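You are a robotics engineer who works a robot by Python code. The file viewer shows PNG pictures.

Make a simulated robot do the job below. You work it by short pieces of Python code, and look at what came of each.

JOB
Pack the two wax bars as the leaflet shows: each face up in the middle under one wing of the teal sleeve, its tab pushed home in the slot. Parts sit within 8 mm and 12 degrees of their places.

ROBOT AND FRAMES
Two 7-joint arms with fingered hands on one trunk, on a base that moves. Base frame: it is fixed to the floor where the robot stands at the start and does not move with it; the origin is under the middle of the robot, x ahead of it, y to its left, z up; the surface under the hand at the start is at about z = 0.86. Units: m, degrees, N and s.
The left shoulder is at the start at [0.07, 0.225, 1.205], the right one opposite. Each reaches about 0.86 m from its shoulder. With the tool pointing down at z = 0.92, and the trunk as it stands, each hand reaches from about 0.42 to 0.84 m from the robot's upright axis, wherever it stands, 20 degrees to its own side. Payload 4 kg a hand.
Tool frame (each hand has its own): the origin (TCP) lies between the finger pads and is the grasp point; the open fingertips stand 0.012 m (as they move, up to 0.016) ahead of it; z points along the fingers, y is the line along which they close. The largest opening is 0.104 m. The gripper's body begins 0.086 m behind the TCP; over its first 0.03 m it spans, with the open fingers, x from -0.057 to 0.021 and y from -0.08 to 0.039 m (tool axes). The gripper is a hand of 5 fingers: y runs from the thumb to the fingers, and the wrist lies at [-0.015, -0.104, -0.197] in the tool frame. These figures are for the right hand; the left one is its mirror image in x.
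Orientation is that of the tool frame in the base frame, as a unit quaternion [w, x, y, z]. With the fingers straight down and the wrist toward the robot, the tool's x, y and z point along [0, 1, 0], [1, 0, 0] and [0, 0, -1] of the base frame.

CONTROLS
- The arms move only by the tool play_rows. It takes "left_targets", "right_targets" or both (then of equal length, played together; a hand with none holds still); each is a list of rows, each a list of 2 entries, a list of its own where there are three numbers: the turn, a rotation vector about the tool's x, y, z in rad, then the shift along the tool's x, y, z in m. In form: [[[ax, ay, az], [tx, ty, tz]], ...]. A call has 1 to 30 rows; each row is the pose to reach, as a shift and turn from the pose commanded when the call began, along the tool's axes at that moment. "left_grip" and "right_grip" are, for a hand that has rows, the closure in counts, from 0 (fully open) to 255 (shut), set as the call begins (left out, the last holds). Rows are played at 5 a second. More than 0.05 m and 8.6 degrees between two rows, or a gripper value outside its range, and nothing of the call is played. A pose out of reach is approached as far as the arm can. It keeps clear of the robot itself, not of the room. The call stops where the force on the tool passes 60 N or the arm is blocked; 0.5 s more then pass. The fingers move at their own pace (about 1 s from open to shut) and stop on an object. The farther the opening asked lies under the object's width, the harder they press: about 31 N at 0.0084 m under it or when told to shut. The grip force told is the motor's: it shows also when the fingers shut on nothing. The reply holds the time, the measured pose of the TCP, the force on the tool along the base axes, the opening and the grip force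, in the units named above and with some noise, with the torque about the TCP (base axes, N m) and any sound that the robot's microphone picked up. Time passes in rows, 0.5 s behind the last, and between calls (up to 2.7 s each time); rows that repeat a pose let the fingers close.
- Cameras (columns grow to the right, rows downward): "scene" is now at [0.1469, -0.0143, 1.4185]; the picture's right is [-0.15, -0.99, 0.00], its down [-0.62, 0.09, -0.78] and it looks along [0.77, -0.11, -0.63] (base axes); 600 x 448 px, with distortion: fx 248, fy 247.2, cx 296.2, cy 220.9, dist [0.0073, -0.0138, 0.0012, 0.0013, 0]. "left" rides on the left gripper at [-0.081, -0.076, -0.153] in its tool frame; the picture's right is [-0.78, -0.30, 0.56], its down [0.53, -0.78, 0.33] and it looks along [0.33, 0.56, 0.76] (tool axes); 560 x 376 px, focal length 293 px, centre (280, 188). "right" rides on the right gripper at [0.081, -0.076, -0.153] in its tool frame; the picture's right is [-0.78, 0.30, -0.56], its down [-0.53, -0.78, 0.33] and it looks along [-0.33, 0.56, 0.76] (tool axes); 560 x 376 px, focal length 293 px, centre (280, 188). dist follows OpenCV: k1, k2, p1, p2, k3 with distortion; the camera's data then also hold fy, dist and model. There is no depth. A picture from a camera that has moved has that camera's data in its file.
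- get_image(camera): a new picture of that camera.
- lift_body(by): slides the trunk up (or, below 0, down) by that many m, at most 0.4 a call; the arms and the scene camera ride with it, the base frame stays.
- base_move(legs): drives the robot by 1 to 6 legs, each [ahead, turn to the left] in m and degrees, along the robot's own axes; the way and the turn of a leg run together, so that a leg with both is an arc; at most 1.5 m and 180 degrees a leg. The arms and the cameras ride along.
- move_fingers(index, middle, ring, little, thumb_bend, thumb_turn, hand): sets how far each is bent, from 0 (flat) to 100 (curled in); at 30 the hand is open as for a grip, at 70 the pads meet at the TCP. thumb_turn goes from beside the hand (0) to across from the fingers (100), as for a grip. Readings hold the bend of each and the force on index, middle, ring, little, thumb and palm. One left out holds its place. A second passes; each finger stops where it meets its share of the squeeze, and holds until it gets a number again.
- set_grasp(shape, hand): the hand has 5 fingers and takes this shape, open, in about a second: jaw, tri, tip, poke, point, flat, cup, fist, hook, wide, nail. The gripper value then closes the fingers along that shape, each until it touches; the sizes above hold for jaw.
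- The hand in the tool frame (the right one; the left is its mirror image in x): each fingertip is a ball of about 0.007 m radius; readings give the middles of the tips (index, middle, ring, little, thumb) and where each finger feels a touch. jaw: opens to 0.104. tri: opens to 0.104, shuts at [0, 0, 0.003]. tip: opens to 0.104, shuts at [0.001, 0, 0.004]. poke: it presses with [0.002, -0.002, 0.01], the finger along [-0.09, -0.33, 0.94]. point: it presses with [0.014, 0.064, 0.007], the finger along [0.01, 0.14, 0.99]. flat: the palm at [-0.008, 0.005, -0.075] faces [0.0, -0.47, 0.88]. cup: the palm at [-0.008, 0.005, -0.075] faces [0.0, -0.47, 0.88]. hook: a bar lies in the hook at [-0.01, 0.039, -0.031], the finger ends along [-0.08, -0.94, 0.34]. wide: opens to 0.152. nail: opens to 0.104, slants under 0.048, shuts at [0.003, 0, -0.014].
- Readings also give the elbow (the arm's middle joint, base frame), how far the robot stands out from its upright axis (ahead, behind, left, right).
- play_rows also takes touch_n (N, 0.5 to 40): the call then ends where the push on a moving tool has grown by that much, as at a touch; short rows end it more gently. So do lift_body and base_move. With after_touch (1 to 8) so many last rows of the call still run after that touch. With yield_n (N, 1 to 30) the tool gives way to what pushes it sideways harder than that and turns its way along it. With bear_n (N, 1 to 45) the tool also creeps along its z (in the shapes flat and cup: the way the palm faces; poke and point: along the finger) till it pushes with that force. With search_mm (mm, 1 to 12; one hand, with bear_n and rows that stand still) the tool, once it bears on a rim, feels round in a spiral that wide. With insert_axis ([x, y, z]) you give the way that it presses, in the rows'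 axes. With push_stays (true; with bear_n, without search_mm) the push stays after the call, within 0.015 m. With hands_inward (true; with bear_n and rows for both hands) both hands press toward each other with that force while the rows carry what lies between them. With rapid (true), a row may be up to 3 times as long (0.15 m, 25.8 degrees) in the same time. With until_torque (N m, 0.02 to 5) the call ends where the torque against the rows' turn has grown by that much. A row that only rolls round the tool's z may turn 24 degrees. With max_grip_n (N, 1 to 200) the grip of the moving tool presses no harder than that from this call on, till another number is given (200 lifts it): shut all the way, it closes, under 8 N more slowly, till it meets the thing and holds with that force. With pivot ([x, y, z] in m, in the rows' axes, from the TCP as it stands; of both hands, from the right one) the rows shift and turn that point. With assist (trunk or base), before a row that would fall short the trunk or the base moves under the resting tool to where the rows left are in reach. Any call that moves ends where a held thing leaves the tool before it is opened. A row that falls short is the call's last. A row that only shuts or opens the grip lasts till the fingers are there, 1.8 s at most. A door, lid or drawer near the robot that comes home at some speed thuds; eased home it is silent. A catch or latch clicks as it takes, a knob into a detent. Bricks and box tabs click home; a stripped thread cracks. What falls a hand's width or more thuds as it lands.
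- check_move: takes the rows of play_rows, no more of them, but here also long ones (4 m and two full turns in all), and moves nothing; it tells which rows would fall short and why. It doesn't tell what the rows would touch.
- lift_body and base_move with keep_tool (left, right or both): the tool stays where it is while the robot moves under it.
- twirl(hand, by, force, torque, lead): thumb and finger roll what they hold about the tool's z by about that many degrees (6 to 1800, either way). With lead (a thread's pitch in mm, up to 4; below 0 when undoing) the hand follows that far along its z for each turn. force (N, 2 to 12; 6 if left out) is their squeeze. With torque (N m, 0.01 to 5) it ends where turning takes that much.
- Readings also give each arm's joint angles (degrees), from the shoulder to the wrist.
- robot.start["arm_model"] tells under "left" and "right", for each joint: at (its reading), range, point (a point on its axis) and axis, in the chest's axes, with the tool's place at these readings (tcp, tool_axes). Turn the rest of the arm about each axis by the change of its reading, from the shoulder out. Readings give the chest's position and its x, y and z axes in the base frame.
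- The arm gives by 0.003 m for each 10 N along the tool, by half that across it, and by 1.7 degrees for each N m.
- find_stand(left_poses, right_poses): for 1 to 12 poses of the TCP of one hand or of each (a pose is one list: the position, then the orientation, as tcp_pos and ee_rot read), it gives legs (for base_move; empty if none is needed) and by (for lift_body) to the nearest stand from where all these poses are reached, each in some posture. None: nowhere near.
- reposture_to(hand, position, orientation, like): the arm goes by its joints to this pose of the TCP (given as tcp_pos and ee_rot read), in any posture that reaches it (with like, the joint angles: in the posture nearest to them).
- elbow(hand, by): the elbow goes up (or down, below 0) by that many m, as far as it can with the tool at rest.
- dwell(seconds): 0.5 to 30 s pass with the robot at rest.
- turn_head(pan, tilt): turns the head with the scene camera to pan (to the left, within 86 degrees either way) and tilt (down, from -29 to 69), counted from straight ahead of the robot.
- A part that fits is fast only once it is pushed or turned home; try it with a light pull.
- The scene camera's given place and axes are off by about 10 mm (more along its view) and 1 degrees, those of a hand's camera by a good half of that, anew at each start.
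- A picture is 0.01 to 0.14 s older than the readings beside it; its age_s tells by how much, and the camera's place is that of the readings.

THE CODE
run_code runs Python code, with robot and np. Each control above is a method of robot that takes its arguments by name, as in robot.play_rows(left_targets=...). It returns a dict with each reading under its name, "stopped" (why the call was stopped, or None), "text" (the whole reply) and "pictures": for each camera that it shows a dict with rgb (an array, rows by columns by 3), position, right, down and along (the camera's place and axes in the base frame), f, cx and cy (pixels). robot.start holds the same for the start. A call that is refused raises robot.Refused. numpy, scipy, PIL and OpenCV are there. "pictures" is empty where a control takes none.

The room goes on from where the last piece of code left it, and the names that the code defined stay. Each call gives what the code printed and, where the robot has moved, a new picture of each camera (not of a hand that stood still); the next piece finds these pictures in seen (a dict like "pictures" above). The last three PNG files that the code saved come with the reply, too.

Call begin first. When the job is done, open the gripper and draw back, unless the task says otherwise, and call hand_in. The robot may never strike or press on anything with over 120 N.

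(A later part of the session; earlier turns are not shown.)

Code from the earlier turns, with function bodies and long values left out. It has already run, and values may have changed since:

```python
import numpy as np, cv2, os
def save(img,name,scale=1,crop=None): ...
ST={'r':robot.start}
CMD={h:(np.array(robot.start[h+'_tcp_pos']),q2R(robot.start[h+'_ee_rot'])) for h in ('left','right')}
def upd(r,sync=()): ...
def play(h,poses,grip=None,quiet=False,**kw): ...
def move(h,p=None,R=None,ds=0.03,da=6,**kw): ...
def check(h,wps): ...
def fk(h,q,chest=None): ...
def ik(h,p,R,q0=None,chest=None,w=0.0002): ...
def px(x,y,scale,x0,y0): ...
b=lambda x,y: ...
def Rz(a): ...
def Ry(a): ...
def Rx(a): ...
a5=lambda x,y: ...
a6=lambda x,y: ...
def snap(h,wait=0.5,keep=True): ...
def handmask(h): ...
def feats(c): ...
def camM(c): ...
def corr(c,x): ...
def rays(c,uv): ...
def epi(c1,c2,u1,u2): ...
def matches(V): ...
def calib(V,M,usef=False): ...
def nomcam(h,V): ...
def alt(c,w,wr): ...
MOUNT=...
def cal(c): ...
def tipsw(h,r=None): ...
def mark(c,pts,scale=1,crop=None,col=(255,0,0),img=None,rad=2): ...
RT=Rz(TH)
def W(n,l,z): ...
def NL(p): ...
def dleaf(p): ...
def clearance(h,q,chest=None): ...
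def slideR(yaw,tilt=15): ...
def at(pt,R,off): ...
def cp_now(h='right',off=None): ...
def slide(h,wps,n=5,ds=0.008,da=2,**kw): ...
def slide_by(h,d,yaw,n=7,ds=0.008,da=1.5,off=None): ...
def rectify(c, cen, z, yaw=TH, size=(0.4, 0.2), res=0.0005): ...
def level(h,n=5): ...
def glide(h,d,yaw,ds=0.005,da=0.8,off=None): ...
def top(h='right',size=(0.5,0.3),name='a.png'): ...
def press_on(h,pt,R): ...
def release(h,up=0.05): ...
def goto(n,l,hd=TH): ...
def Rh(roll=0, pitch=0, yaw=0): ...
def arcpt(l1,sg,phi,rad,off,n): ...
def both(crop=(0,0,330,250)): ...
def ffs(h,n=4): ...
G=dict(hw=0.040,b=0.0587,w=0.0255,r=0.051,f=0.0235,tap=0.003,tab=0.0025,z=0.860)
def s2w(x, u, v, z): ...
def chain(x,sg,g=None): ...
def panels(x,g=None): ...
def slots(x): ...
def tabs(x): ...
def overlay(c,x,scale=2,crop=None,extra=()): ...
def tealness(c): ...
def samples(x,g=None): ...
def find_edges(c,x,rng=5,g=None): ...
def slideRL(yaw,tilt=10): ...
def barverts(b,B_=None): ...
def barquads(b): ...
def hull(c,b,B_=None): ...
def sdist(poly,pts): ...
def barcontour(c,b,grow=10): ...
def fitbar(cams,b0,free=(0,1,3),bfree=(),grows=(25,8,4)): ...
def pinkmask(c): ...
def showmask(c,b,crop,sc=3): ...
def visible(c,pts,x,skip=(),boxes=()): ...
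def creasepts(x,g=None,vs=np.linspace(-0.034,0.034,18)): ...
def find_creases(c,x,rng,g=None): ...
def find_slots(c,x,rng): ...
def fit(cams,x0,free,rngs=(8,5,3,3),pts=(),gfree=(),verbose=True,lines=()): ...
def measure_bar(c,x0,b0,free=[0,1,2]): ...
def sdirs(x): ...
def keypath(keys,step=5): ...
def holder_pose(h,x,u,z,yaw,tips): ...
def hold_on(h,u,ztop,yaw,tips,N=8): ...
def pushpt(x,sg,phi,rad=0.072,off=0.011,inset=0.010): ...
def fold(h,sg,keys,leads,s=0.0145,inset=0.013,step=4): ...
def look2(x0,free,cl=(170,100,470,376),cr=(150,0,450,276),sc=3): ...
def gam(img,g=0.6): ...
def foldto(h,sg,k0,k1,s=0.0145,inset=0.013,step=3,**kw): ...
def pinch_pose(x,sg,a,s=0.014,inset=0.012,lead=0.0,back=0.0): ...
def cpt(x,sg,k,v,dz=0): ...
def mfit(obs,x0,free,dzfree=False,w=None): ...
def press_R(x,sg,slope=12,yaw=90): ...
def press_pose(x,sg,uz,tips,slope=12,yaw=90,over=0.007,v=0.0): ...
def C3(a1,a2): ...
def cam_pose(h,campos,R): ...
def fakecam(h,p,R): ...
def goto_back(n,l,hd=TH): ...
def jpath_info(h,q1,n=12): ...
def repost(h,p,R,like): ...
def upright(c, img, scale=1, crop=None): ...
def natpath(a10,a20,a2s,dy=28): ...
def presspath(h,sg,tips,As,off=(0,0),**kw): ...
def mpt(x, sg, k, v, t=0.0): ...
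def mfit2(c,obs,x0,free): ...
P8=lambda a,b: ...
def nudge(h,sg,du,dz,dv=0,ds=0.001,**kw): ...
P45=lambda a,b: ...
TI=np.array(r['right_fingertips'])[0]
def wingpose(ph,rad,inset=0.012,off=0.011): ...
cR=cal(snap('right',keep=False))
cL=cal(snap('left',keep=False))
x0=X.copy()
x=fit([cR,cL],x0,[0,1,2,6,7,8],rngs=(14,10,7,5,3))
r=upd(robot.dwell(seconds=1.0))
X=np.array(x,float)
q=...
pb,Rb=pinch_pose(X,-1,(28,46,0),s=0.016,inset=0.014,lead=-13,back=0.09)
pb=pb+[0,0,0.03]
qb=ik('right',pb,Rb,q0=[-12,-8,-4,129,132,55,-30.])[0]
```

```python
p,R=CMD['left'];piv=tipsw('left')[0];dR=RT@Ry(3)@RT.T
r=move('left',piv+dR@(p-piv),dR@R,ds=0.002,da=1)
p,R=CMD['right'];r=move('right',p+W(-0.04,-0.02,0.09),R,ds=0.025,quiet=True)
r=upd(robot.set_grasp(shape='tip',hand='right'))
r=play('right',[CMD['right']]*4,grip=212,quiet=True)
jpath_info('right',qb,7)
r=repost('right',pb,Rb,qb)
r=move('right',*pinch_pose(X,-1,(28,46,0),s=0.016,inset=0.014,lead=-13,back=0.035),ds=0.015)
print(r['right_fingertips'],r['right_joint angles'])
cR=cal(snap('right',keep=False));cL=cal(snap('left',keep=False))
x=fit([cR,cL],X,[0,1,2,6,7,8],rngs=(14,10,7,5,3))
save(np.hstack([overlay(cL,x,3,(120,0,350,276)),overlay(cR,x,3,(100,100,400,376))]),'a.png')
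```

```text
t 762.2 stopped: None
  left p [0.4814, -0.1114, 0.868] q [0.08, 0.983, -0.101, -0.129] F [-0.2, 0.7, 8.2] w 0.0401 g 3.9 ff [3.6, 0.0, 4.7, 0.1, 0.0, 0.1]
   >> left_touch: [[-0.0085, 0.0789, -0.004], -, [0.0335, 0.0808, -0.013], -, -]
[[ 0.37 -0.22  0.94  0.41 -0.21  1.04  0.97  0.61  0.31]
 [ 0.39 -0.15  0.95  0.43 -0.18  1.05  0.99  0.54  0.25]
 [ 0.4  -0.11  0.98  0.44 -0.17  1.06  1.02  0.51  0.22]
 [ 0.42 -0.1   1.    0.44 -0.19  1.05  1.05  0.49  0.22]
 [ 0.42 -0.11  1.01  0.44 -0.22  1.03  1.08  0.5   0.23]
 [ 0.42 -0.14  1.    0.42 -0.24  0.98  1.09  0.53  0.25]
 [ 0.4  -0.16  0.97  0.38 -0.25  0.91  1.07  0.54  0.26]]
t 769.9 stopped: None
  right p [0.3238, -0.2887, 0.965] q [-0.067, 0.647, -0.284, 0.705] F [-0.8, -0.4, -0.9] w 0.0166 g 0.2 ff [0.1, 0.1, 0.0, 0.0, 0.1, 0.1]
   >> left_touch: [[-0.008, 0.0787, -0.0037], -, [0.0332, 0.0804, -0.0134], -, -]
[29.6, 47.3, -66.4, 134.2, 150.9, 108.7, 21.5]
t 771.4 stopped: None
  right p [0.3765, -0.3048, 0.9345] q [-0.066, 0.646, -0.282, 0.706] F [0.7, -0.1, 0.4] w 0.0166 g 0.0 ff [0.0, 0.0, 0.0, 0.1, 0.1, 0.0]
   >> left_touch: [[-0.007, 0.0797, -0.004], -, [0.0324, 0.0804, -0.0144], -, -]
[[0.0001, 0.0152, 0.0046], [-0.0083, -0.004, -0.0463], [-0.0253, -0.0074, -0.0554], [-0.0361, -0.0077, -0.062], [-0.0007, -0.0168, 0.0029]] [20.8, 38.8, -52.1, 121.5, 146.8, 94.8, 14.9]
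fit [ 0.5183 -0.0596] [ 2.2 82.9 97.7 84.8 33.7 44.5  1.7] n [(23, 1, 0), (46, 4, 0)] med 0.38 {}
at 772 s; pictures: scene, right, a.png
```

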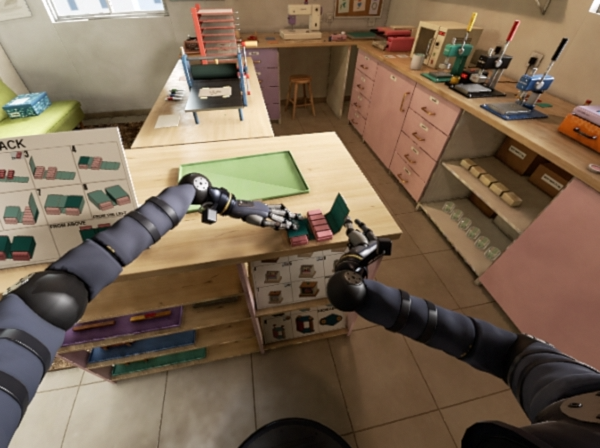

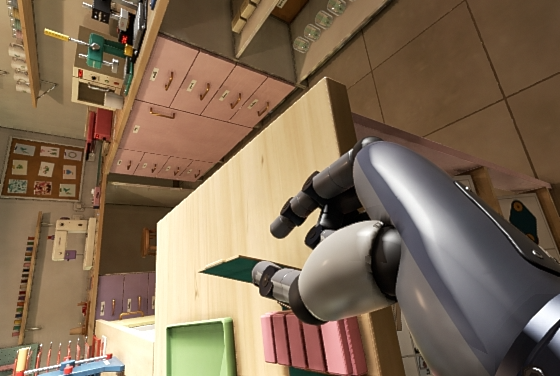

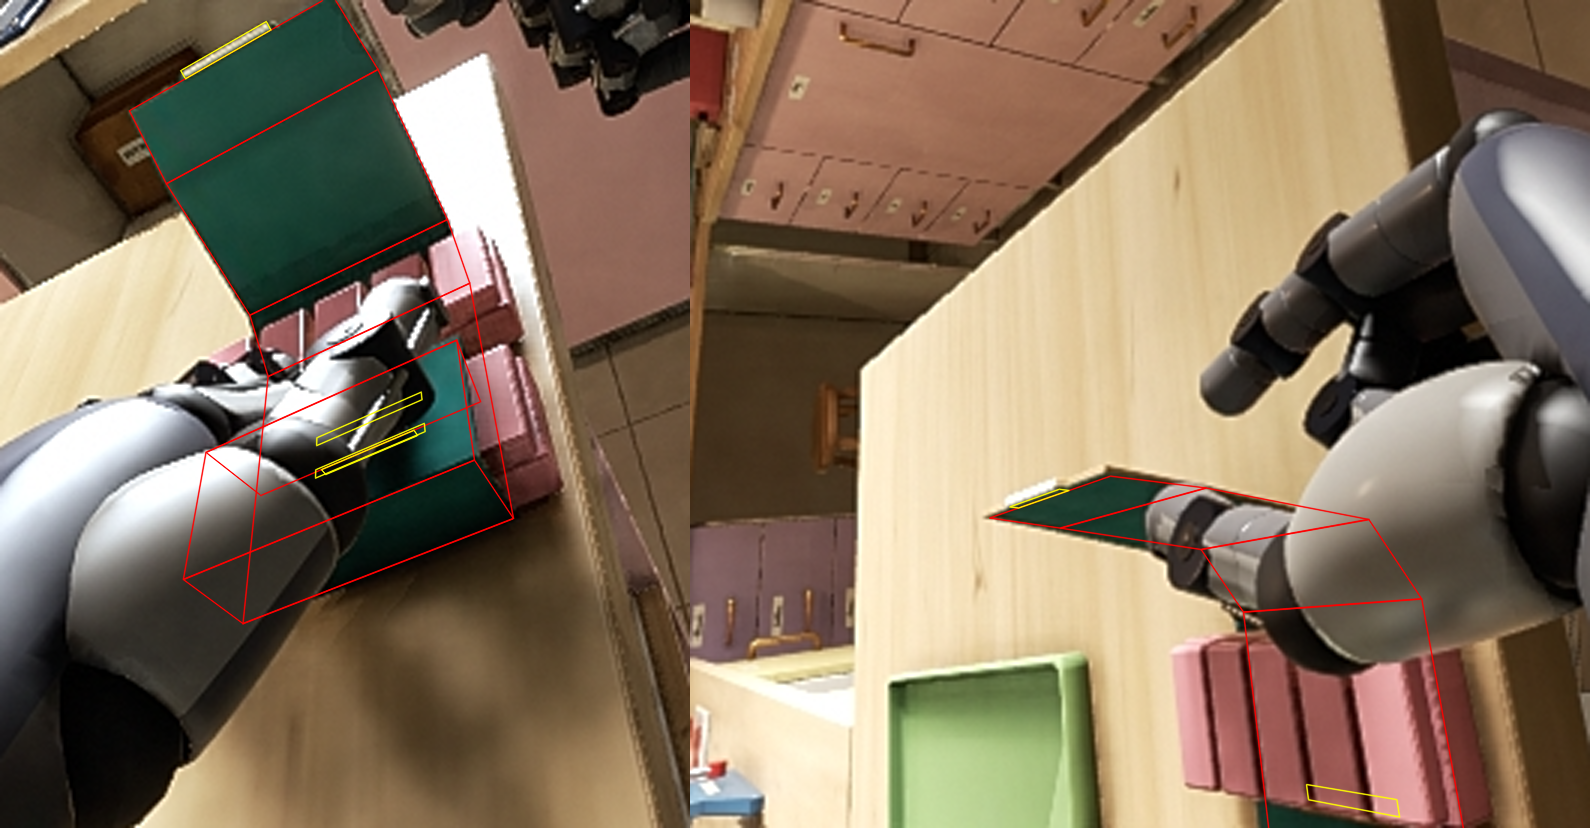

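```python
X=np.array(x,float);A0=(32.5,45,1)
keys=[A0,(55,48,0),(86,48,0),(75,50,30),(60,52,60),(52,55,90),(46,61,121)]
print(check('right',[pinch_pose(X,-1,a,s=0.016,inset=0.014,lead=-13) for a in keys]))
r=move('right',*pinch_pose(X,-1,A0,s=0.016,inset=0.014,lead=-13,back=0.028),ds=0.008,quiet=True)
r=move('right',*pinch_pose(X,-1,A0,s=0.016,inset=0.014,lead=-13),ds=0.005,touch_n=3)
cR=cal(snap('right',keep=False));cL=cal(snap('left',keep=False))
x=fit([cR,cL],X,[0,1,2,6,7,8],rngs=(10,7,5,3))
save(np.hstack([overlay(cL,x,3,(120,0,350,276)),overlay(cR,x,3,(100,100,400,376))]),'a.png')
```

```text
every row is in reach
right fingertips at the last pose, as now bent (base frame): [[0.429, -0.264, 0.931], [0.375, -0.265, 0.921], [0.363, -0.278, 0.927], [0.353, -0.286, 0.933], [0.423, -0.282, 0.905]]
t 774.7 stopped: None
  right p [0.4095, -0.3124, 0.9399] q [-0.043, 0.66, -0.254, 0.706] F [-0.2, 0.5, -0.1] w 0.0166 g 0.1 ff [0.0, 0.0, 0.0, 0.0, 0.0, 0.0]
   >> left_touch: [[-0.0073, 0.0801, -0.005], -, [0.0322, 0.081, -0.0141], -, -]
fit [ 0.5186 -0.0601] [ 1.8 82.9 97.7 84.8 33.7 44.7 -1.8] n [(28, 1, 0), (46, 4, 0)] med 0.38 {}
at 776 s; pictures: scene, right, a.png
```

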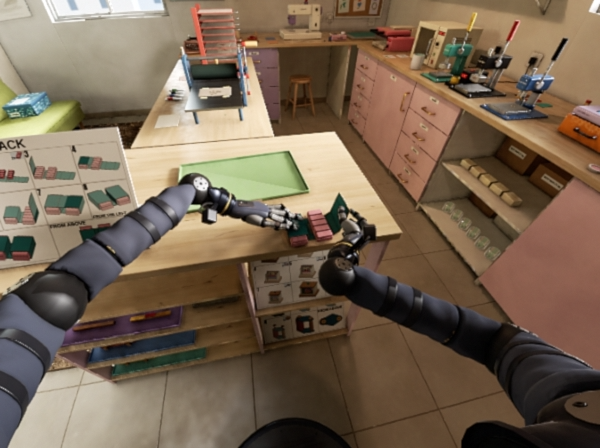

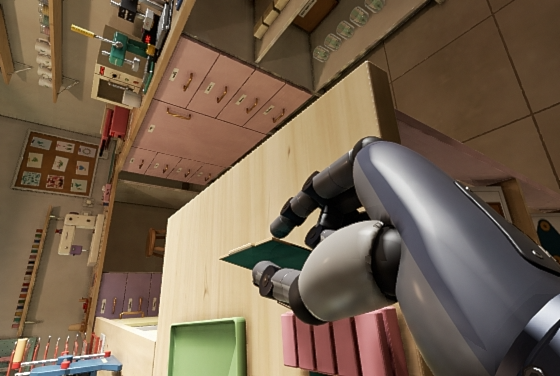

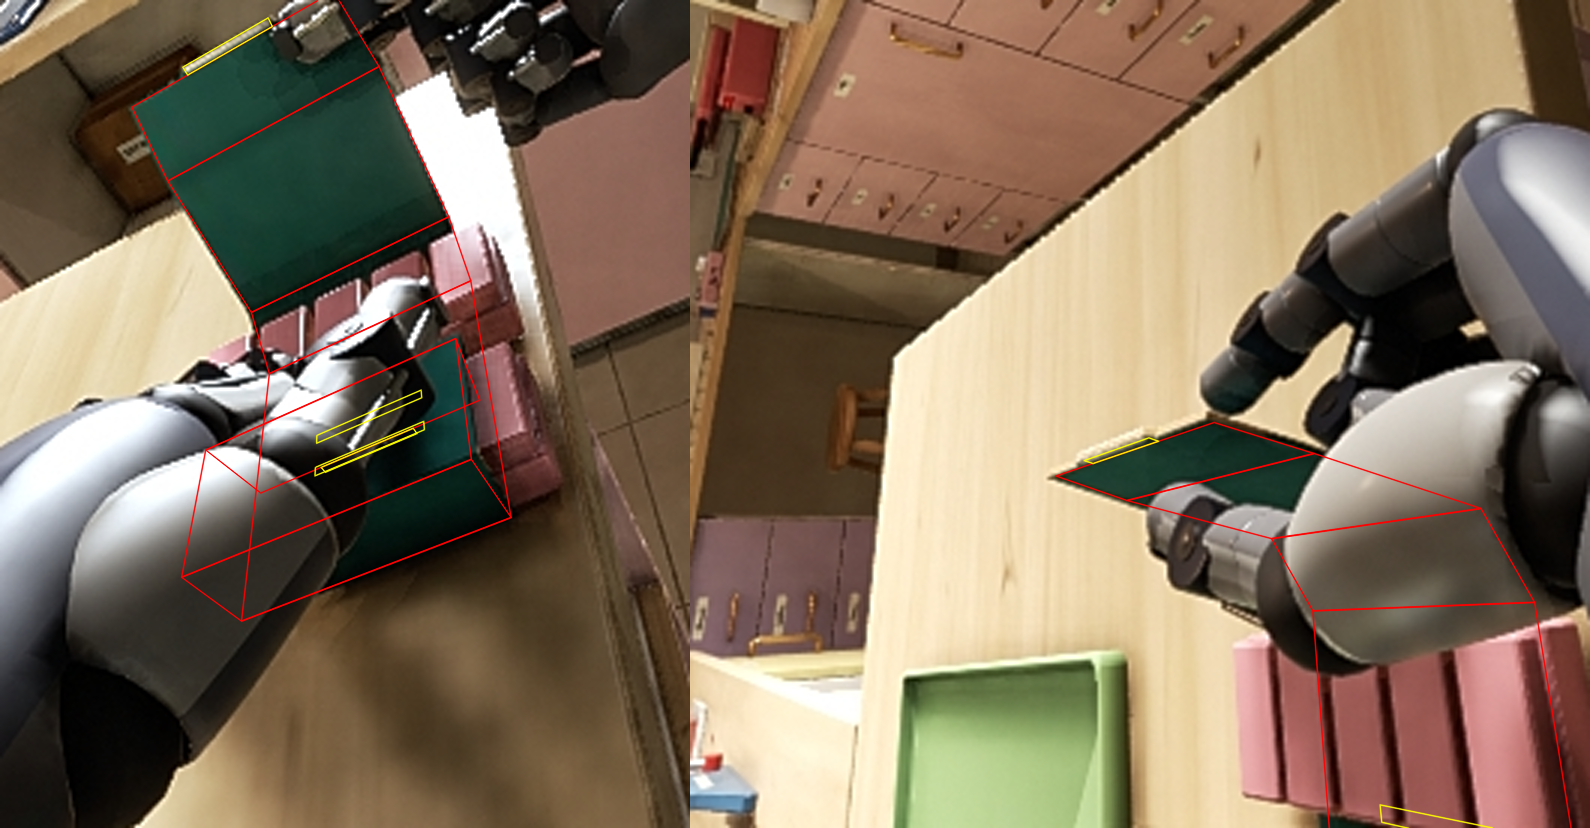

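```python
r=play('right',[CMD['right']]*5,grip=255,max_grip_n=14)
print(np.round(r['right_fingertips'],4)[[0,4]])
r=foldto('right',-1,(32.5,45,1,-13),(60,47,2,-13),s=0.016,inset=0.014,step=3)
cR=cal(snap('right',keep=False));cL=cal(snap('left',keep=False));x0=X.copy();x0[6:9]=[60,47,2]
x=fit([cR,cL],x0,[6,7,8],rngs=(10,7,5,3));print(ST['r']['right_mean force'],ST['r']['right_joint angles'])
save(np.hstack([overlay(cL,x,3,(120,0,350,276)),overlay(cR,x,3,(100,100,400,376))]),'a.png')
```

```text
t 777.7 stopped: None
  right p [0.4095, -0.3124, 0.9399] q [-0.042, 0.659, -0.254, 0.707] F [-0.2, -0.5, -0.2] w 0.0001 g 13.8 ff [13.5, 0.0, 0.0, 0.0, 13.4, 0.0]
   >> left_touch: [[-0.0079, 0.0804, -0.0046], -, [0.0315, 0.082, -0.015], -, -]
   >> right_touch: [[0.0014, 0.0018, 0.0046], -, -, -, [0.0004, -0.0002, 0.0028]]
[[ 0.0016  0.0058  0.004 ]
 [-0.0001 -0.006   0.003 ]]
dp [0. 0. 0.]
t 780.4 stopped: None
  right p [0.4213, -0.2753, 0.9458] q [0.145, 0.704, -0.071, 0.692] F [-0.1, -0.8, -1.4] w 0.0001 g 13.4 ff [13.4, 0.0, 0.1, 0.1, 13.1, 0.0]
   >> left_touch: [[-0.0076, 0.0773, -0.0062], -, [0.0322, 0.082, -0.0149], -, -]
   >> right_touch: [[0.0001, 0.0023, 0.0038], -, -, -, [0.0003, -0.0003, 0.0032]]
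fit [ 0.5183 -0.0596] [ 2.2 82.9 97.7 84.8 48.5 56.9  5.1] n [(15, 0, 0), (41, 3, 0)] med 1.07 {}
[-0.73, -1.07, -1.08] [31.2, 32.3, -66.9, 107.0, 127.3, 99.1, -5.6]
at 781 s; pictures: scene, right, left, a.png
```

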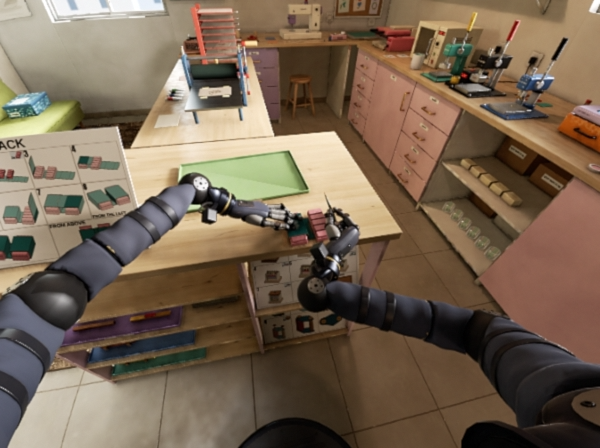

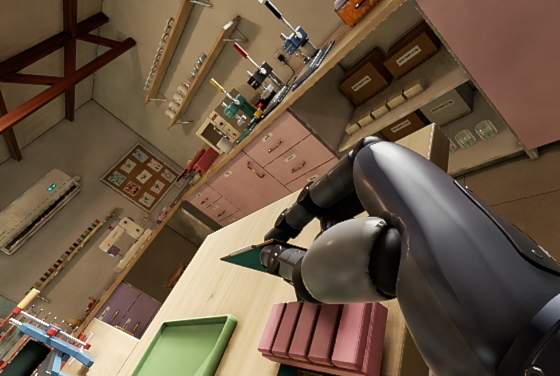

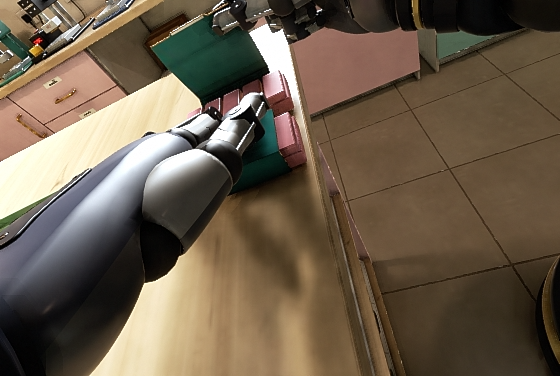

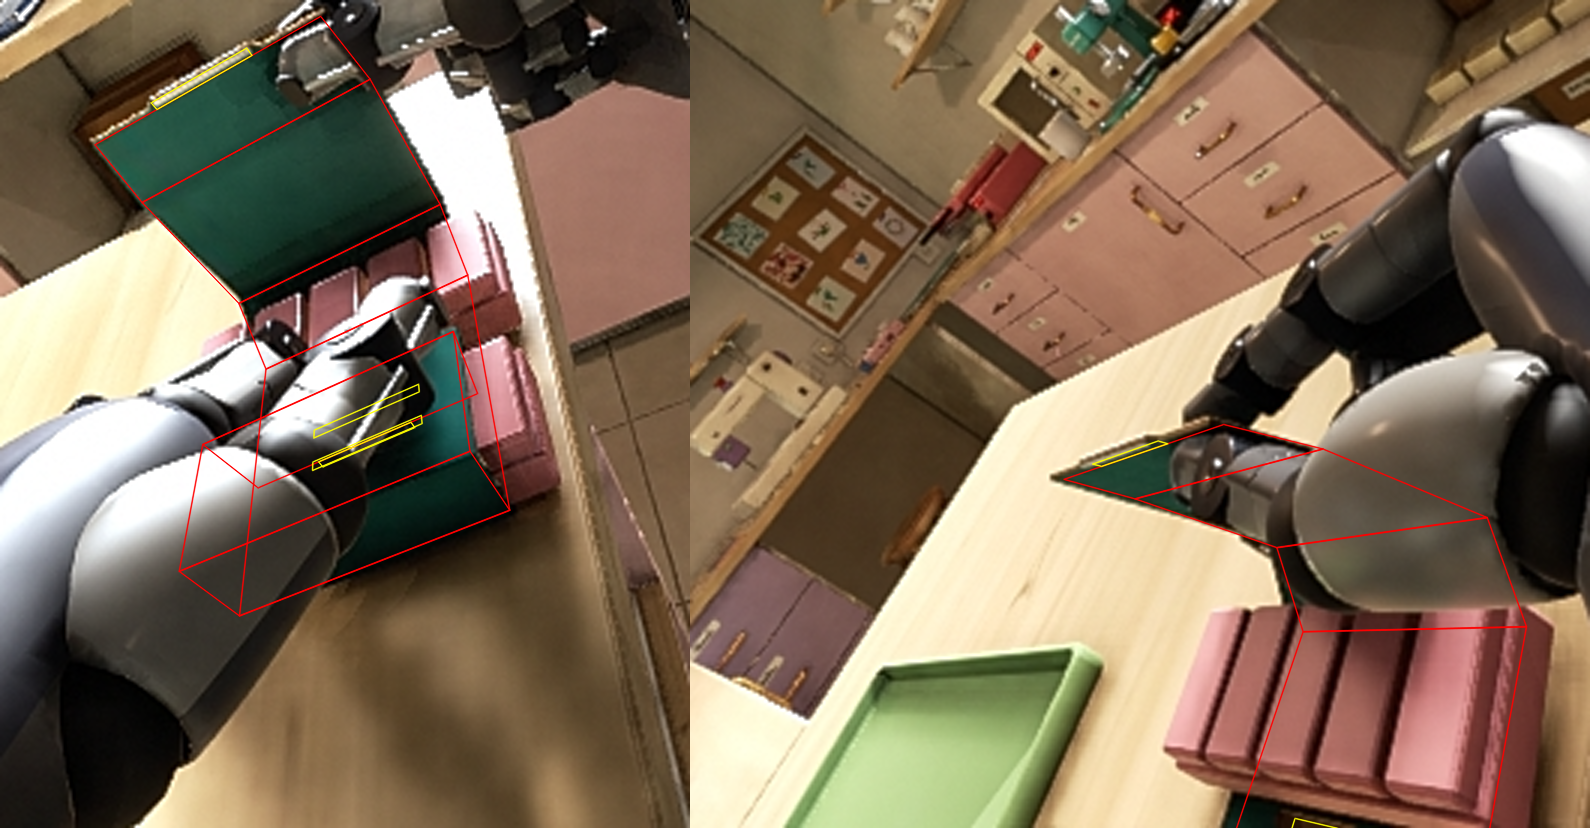

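```python
r=fold('right',-1,[(60,47,2),(46,55,20),(44,56,60),(42,58,90)],[-13,-13,-13,-12],s=0.016,inset=0.014,step=3)
cR=cal(snap('right',keep=False));cL=cal(snap('left',keep=False));x0=X.copy();x0[6:9]=[42,58,90]
x=fit([cR,cL],x0,[6,7,8],rngs=(10,7,5,3));print(ST['r']['right_mean force'],ST['r']['right_joint angles'])
save(np.hstack([overlay(cL,x,3,(120,0,350,276)),overlay(cR,x,3,(100,100,400,376))]),'a.png')
```

```text
t 789.3 stopped: None
  right p [0.4213, -0.2753, 0.9273] q [0.561, 0.579, 0.408, 0.429] F [-0.1, 0.5, -0.8] w 0.0001 g 14.1 ff [13.2, 0.0, 0.0, 0.0, 13.9, 0.0]
   >> left_touch: [[-0.0075, 0.0765, -0.0075], -, [0.0323, 0.0831, -0.0156], -, -]
   >> right_touch: [[0.002, 0.0021, 0.004], -, -, -, [0.0003, -0.0005, 0.0029]]
fit [ 0.5183 -0.0596] [ 2.2 82.9 97.7 84.8 34.2 66.2 72.3] n [(26, 1, 0), (44, 1, 0)] med 0.65 {}
[0.08, 0.03, -0.51] [40.8, 44.9, -89.9, 93.0, 92.9, 87.2, -45.3]
at 790 s; pictures: scene, right, a.png
```

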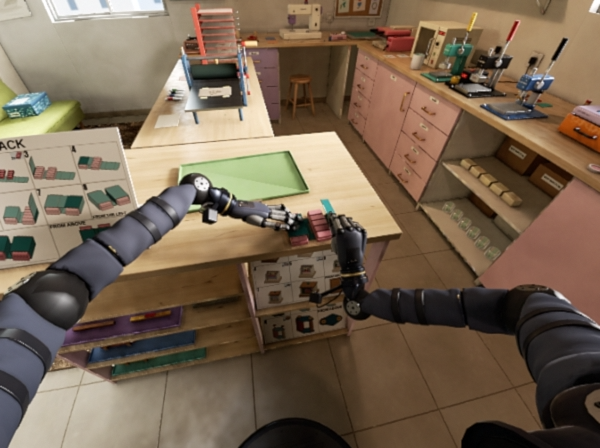

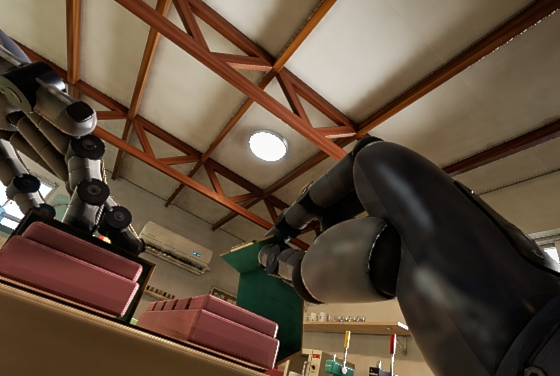

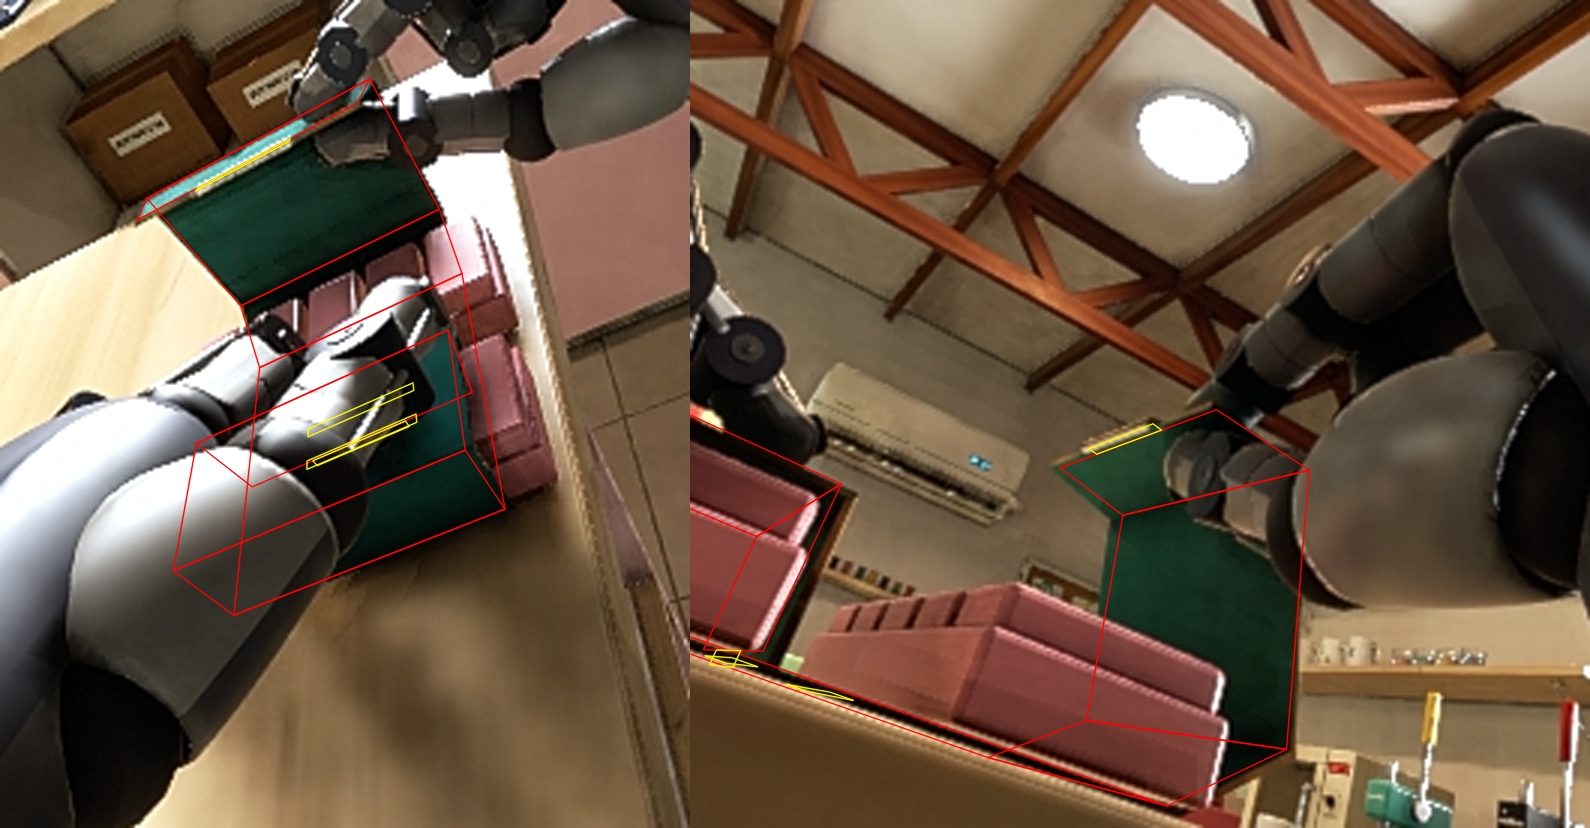

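```python
x=fit([cR,cL],x,[0,1,2,6,7,8],rngs=(8,5,3));X[:3]=x[:3]
a=x[6:9].copy();ld=178-a.sum();print(a,ld)
r=foldto('right',-1,(*a,ld),(31,64,104,-2),s=0.016,inset=0.014,step=3)
cR=cal(snap('right',keep=False));cL=cal(snap('left',keep=False));x0=X.copy();x0[6:9]=[31,64,104]
x=fit([cR,cL],x0,[0,1,2,6,7,8],rngs=(10,7,5,3));print(ST['r']['right_mean force'],ST['r']['right_joint angles'])
save(np.hstack([overlay(cL,x,3,(120,0,350,276)),overlay(cR,x,3,(100,100,400,376))]),'a.png')
```

```text
fit [ 0.5173 -0.0587] [ 2.9 82.9 97.7 84.8 33.5 65.6 72.8] n [(23, 1, 0), (41, 1, 0)] med 0.47 {}
[33.5008 65.6341 72.8349] 6.030069996042641
dp [ 0.1  2.7 -2.2]
t 793.0 stopped: None
  right p [0.4202, -0.2787, 0.9188] q [0.627, 0.502, 0.497, 0.329] F [1.1, 0.7, 1.5] w 0.0001 g 14.2 ff [13.2, 0.1, 0.0, 0.0, 12.2, 0.1]
   >> left_touch: [[-0.0073, 0.0766, -0.0079], -, [0.031, 0.0829, -0.0177], -, -]
   >> right_touch: [[0.0011, 0.0016, 0.0045], -, -, -, [-0.0001, 0.0, 0.0025]]
fit [ 0.5227 -0.0607] [ -1.3  82.9  97.7  84.8  31.7  64.4 109.7] n [(8, 0, 0), (43, 1, 0)] med 0.28 {}
[0.52, -0.27, 1.07] [44.1, 49.2, -94.3, 92.6, 86.9, 80.6, -55.1]
at 794 s; pictures: scene, right, a.png
```

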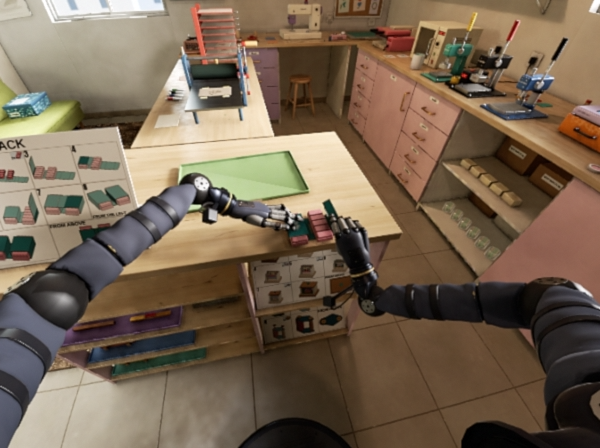

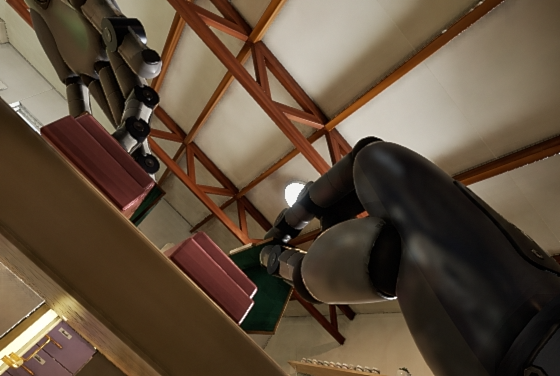

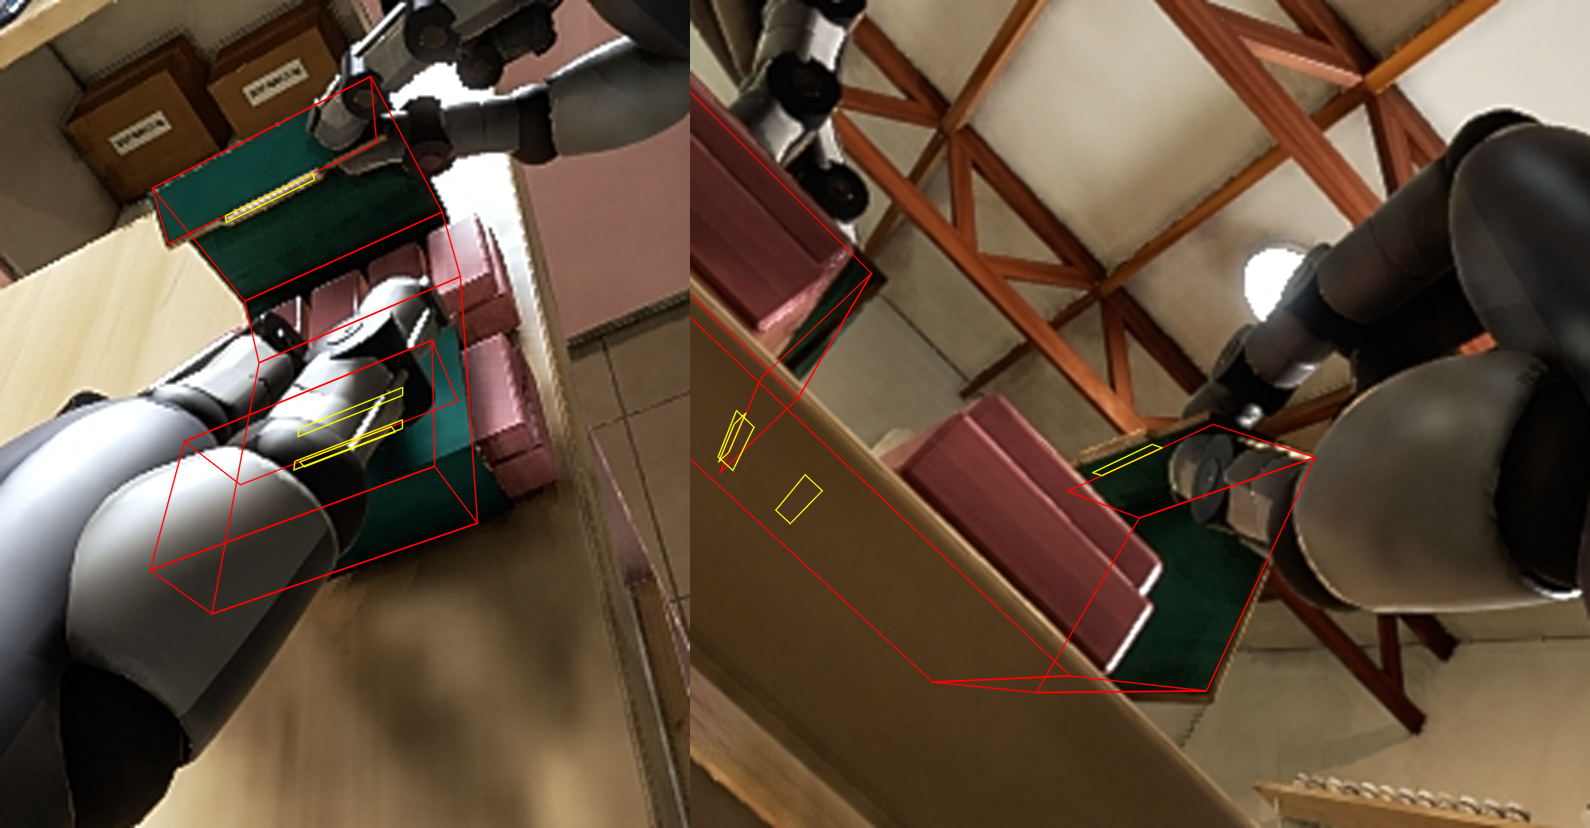

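```python
r=foldto('right',-1,(31,64,104,-2),(30,65,117,-2),s=0.016,inset=0.014,step=3)
cR=cal(snap('right',keep=False));cL=cal(snap('left',keep=False));print(ST['r']['right_mean force'],ST['r']['right_finger forces'])
x0=X.copy();x0[6:9]=[30,65,115];x=fit([cR,cL],x0,[6,7,8],rngs=(10,7,5,3))
save(np.hstack([overlay(cL,x,3,(120,0,350,276)),overlay(cR,x,3,(100,100,400,376))]),'b.png')
r=foldto('right',-1,(30,65,117,-2),(36,48,88,-6),s=0.016,inset=0.014,step=4)
r=play('right',[CMD['right']]*3,grip=220,quiet=True)
p,R=CMD['right'];r=move('right',p+W(-0.03,0,0),R,ds=0.006)
cR=cal(snap('right',keep=False));cL=cal(snap('left',keep=False))
x0=X.copy();x0[6:9]=[36,47,86];x=fit([cR,cL],x0,[0,1,2,6,7,8],rngs=(14,10,7,5,3))
save(np.hstack([overlay(cL,x,3,(120,0,350,276)),overlay(cR,x,3,(100,100,400,376))]),'a.png')
```

```text
dp [ 0.1  2.7 -2.2]
t 795.6 stopped: None
  right p [0.4207, -0.2795, 0.9152] q [0.659, 0.442, 0.552, 0.256] F [1.5, -0.1, 1.3] w 0.0001 g 14.1 ff [14.1, 0.0, 0.1, 0.1, 13.5, 0.0]
   >> left_touch: [[-0.0081, 0.0757, -0.0082], -, [0.032, 0.0838, -0.0158], -, -]
   >> right_touch: [[0.0017, 0.0022, 0.0039], -, -, -, [0.0005, 0.0, 0.0032]]
[0.35, 0.11, 0.42] [13.8, 0.1, 0.1, 0.1, 13.6, 0.1]
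fit [ 0.5173 -0.0587] [  2.9  82.9  97.7  84.8  33.9  63.6 126.6] n [(7, 0, 0), (43, 1, 0)] med 0.27 {}
dp [ 0.1  2.7 -2.2]
t 799.2 stopped: None
  right p [0.4181, -0.2865, 0.9275] q [0.517, 0.617, 0.342, 0.485] F [-0.2, 0.6, -1.1] w 0.0001 g 14.0 ff [12.5, 0.1, 0.1, 0.0, 13.7, 0.0]
   >> left_touch: [[-0.0083, 0.0764, -0.0087], -, [0.0317, 0.0843, -0.0154], -, -]
   >> right_touch: [[0.0027, 0.002, 0.0046], -, -, -, [0.0017, 0.0002, 0.0028]]
t 802.8 stopped: None
  right p [0.3889, -0.2776, 0.9288] q [0.517, 0.617, 0.344, 0.484] F [-0.8, 0.9, -0.2] w 0.0128 g 0.0 ff [0.0, 0.0, 0.1, 0.0, 0.1, 0.1]
   >> left_touch: [[-0.0079, 0.0758, -0.0079], -, [0.0318, 0.0841, -0.0158], -, -]
fit [ 0.5171 -0.0591] [ 2.1 82.9 97.7 84.8 33.  50.5 84.2] n [(27, 2, 0), (47, 1, 0)] med 0.33 {}
at 804 s; pictures: scene, right, b.png, a.png
```

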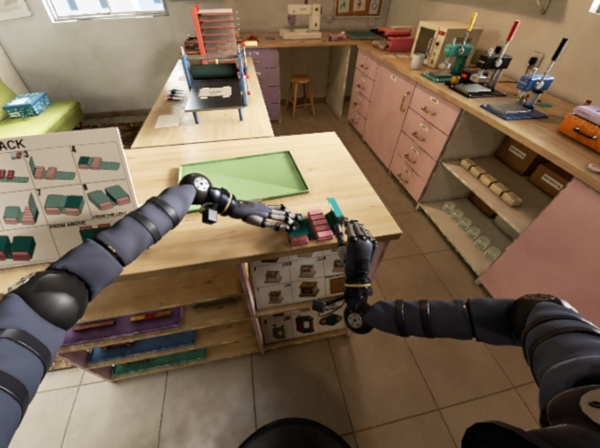

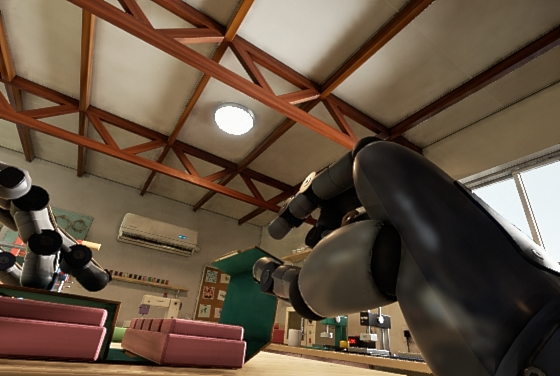

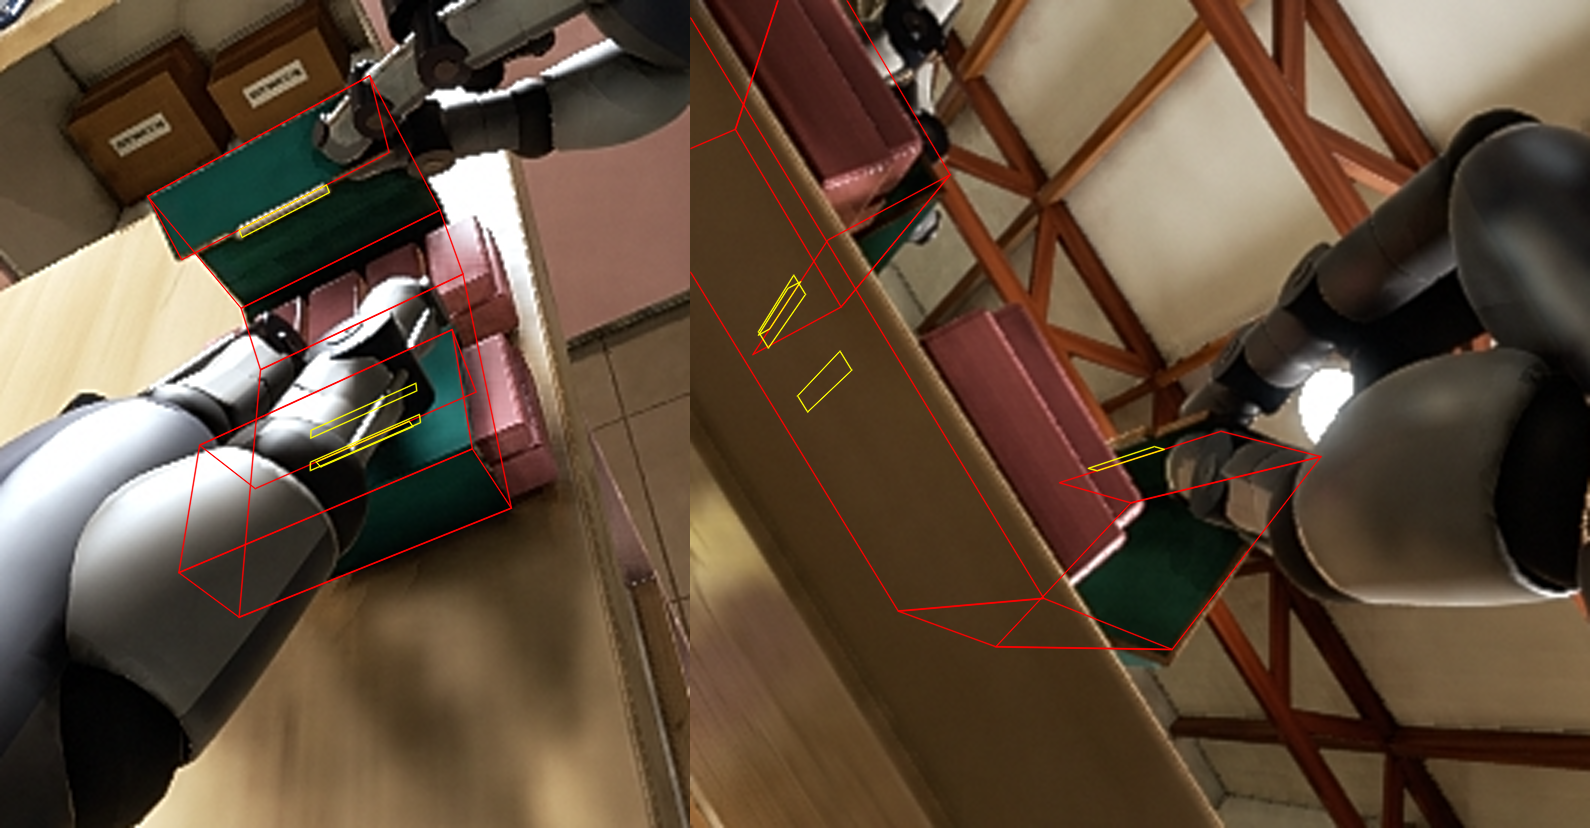

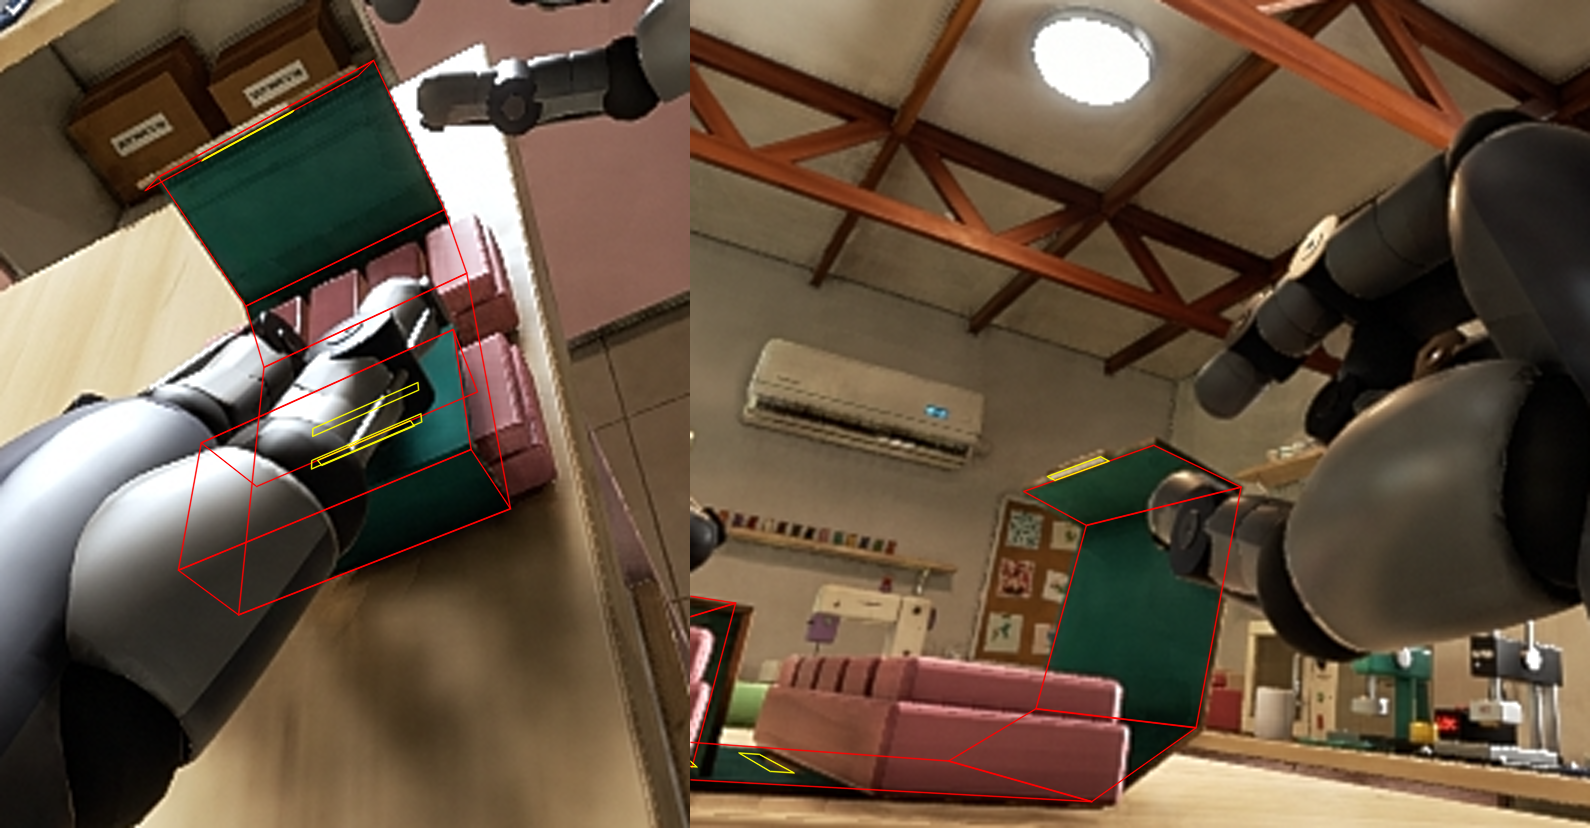

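```python
X=np.array(x,float)
r=play('right',[CMD['right']]*3,grip=250,quiet=True);TT=np.array(r['right_fingertips'])[4];print(r['right_fingertips'])
RB=Rh(20,38,22)
def beak(a1,du=0.0,v=-0.012,dz=0.0):
    c=np.array([G['b']+G['w']*np.cos(np.radians(a1))+0.008+du,G['w']*np.sin(np.radians(a1))-0.003+dz])
    return at(s2w(X,-c[0],v,G['z']-0.001+c[1]),RB,TT)
p,R=CMD['right'];r=move('right',p+W(-0.01,-0.04,0.0),R,ds=0.02,quiet=True)
print(check('right',[beak(33,0.03,-0.06,0.04),beak(33,0.012),beak(60),beak(95)]))
r=move('right',*beak(33,0.03,-0.06,0.04),ds=0.015,da=5)
r=move('right',*beak(33,0.015,dz=0.012),ds=0.008,touch_n=3)
r=move('right',*beak(33,0.008,dz=0.001),ds=0.003,touch_n=3)
print([NL(t) for t in tipsw('right')],r['right_joint angles'])
cR=cal(snap('right',keep=False));cL=cal(snap('left',keep=False))
save(np.hstack([overlay(cL,X,3,(120,0,350,276)),overlay(cR,X,3,(60,100,360,376))]),'a.png')
```

```text
[[0.0008, 0.0081, 0.0035], [-0.0088, -0.003, -0.0478], [-0.0252, -0.0074, -0.056], [-0.0361, -0.0082, -0.0616], [-0.0003, -0.0086, 0.0023]]
every row is in reach
right fingertips at the last pose, as now bent (base frame): [[0.447, -0.293, 0.894], [0.398, -0.3, 0.915], [0.386, -0.314, 0.913], [0.379, -0.324, 0.913], [0.436, -0.288, 0.882]]
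t 808.0 stopped: None
  right p [0.3769, -0.3271, 0.9202] q [0.245, 0.725, 0.53, 0.365] F [-0.7, -0.2, -1.0] w 0.0007 g 0.0 ff [0.1, 0.1, 0.1, 0.0, 0.0, 0.1]
   >> left_touch: [[-0.0085, 0.0756, -0.0076], -, [0.0315, 0.0849, -0.0161], -, -]
t 810.7 stopped: None
  right p [0.4261, -0.3269, 0.8914] q [0.245, 0.726, 0.529, 0.365] F [-0.5, -0.2, -0.5] w 0.0007 g 0.1 ff [0.1, 0.0, 0.0, 0.0, 0.1, 0.0]
   >> left_touch: [[-0.0076, 0.0747, -0.0077], -, [0.0313, 0.0845, -0.0158], -, -]
t 812.1 stopped: None
  right p [0.4278, -0.321, 0.8796] q [0.245, 0.725, 0.529, 0.366] F [0.0, -0.4, 0.0] w 0.0007 g 0.1 ff [0.0, 0.1, 0.0, 0.0, 0.1, 0.0]
   >> left_touch: [[-0.0071, 0.0752, -0.0074], -, [0.032, 0.0856, -0.0156], -, -]
[array([ 0.519 , -0.1561,  0.8837]), array([ 0.4756, -0.1794,  0.9042]), array([ 0.4693, -0.197 ,  0.9015]), array([ 0.4664, -0.2089,  0.9014]), array([ 0.5073, -0.1558,  0.8717])] [50.7, 63.0, -90.0, 106.6, 125.6, 46.6, -38.0]
at 813 s; pictures: scene, right, a.png
```

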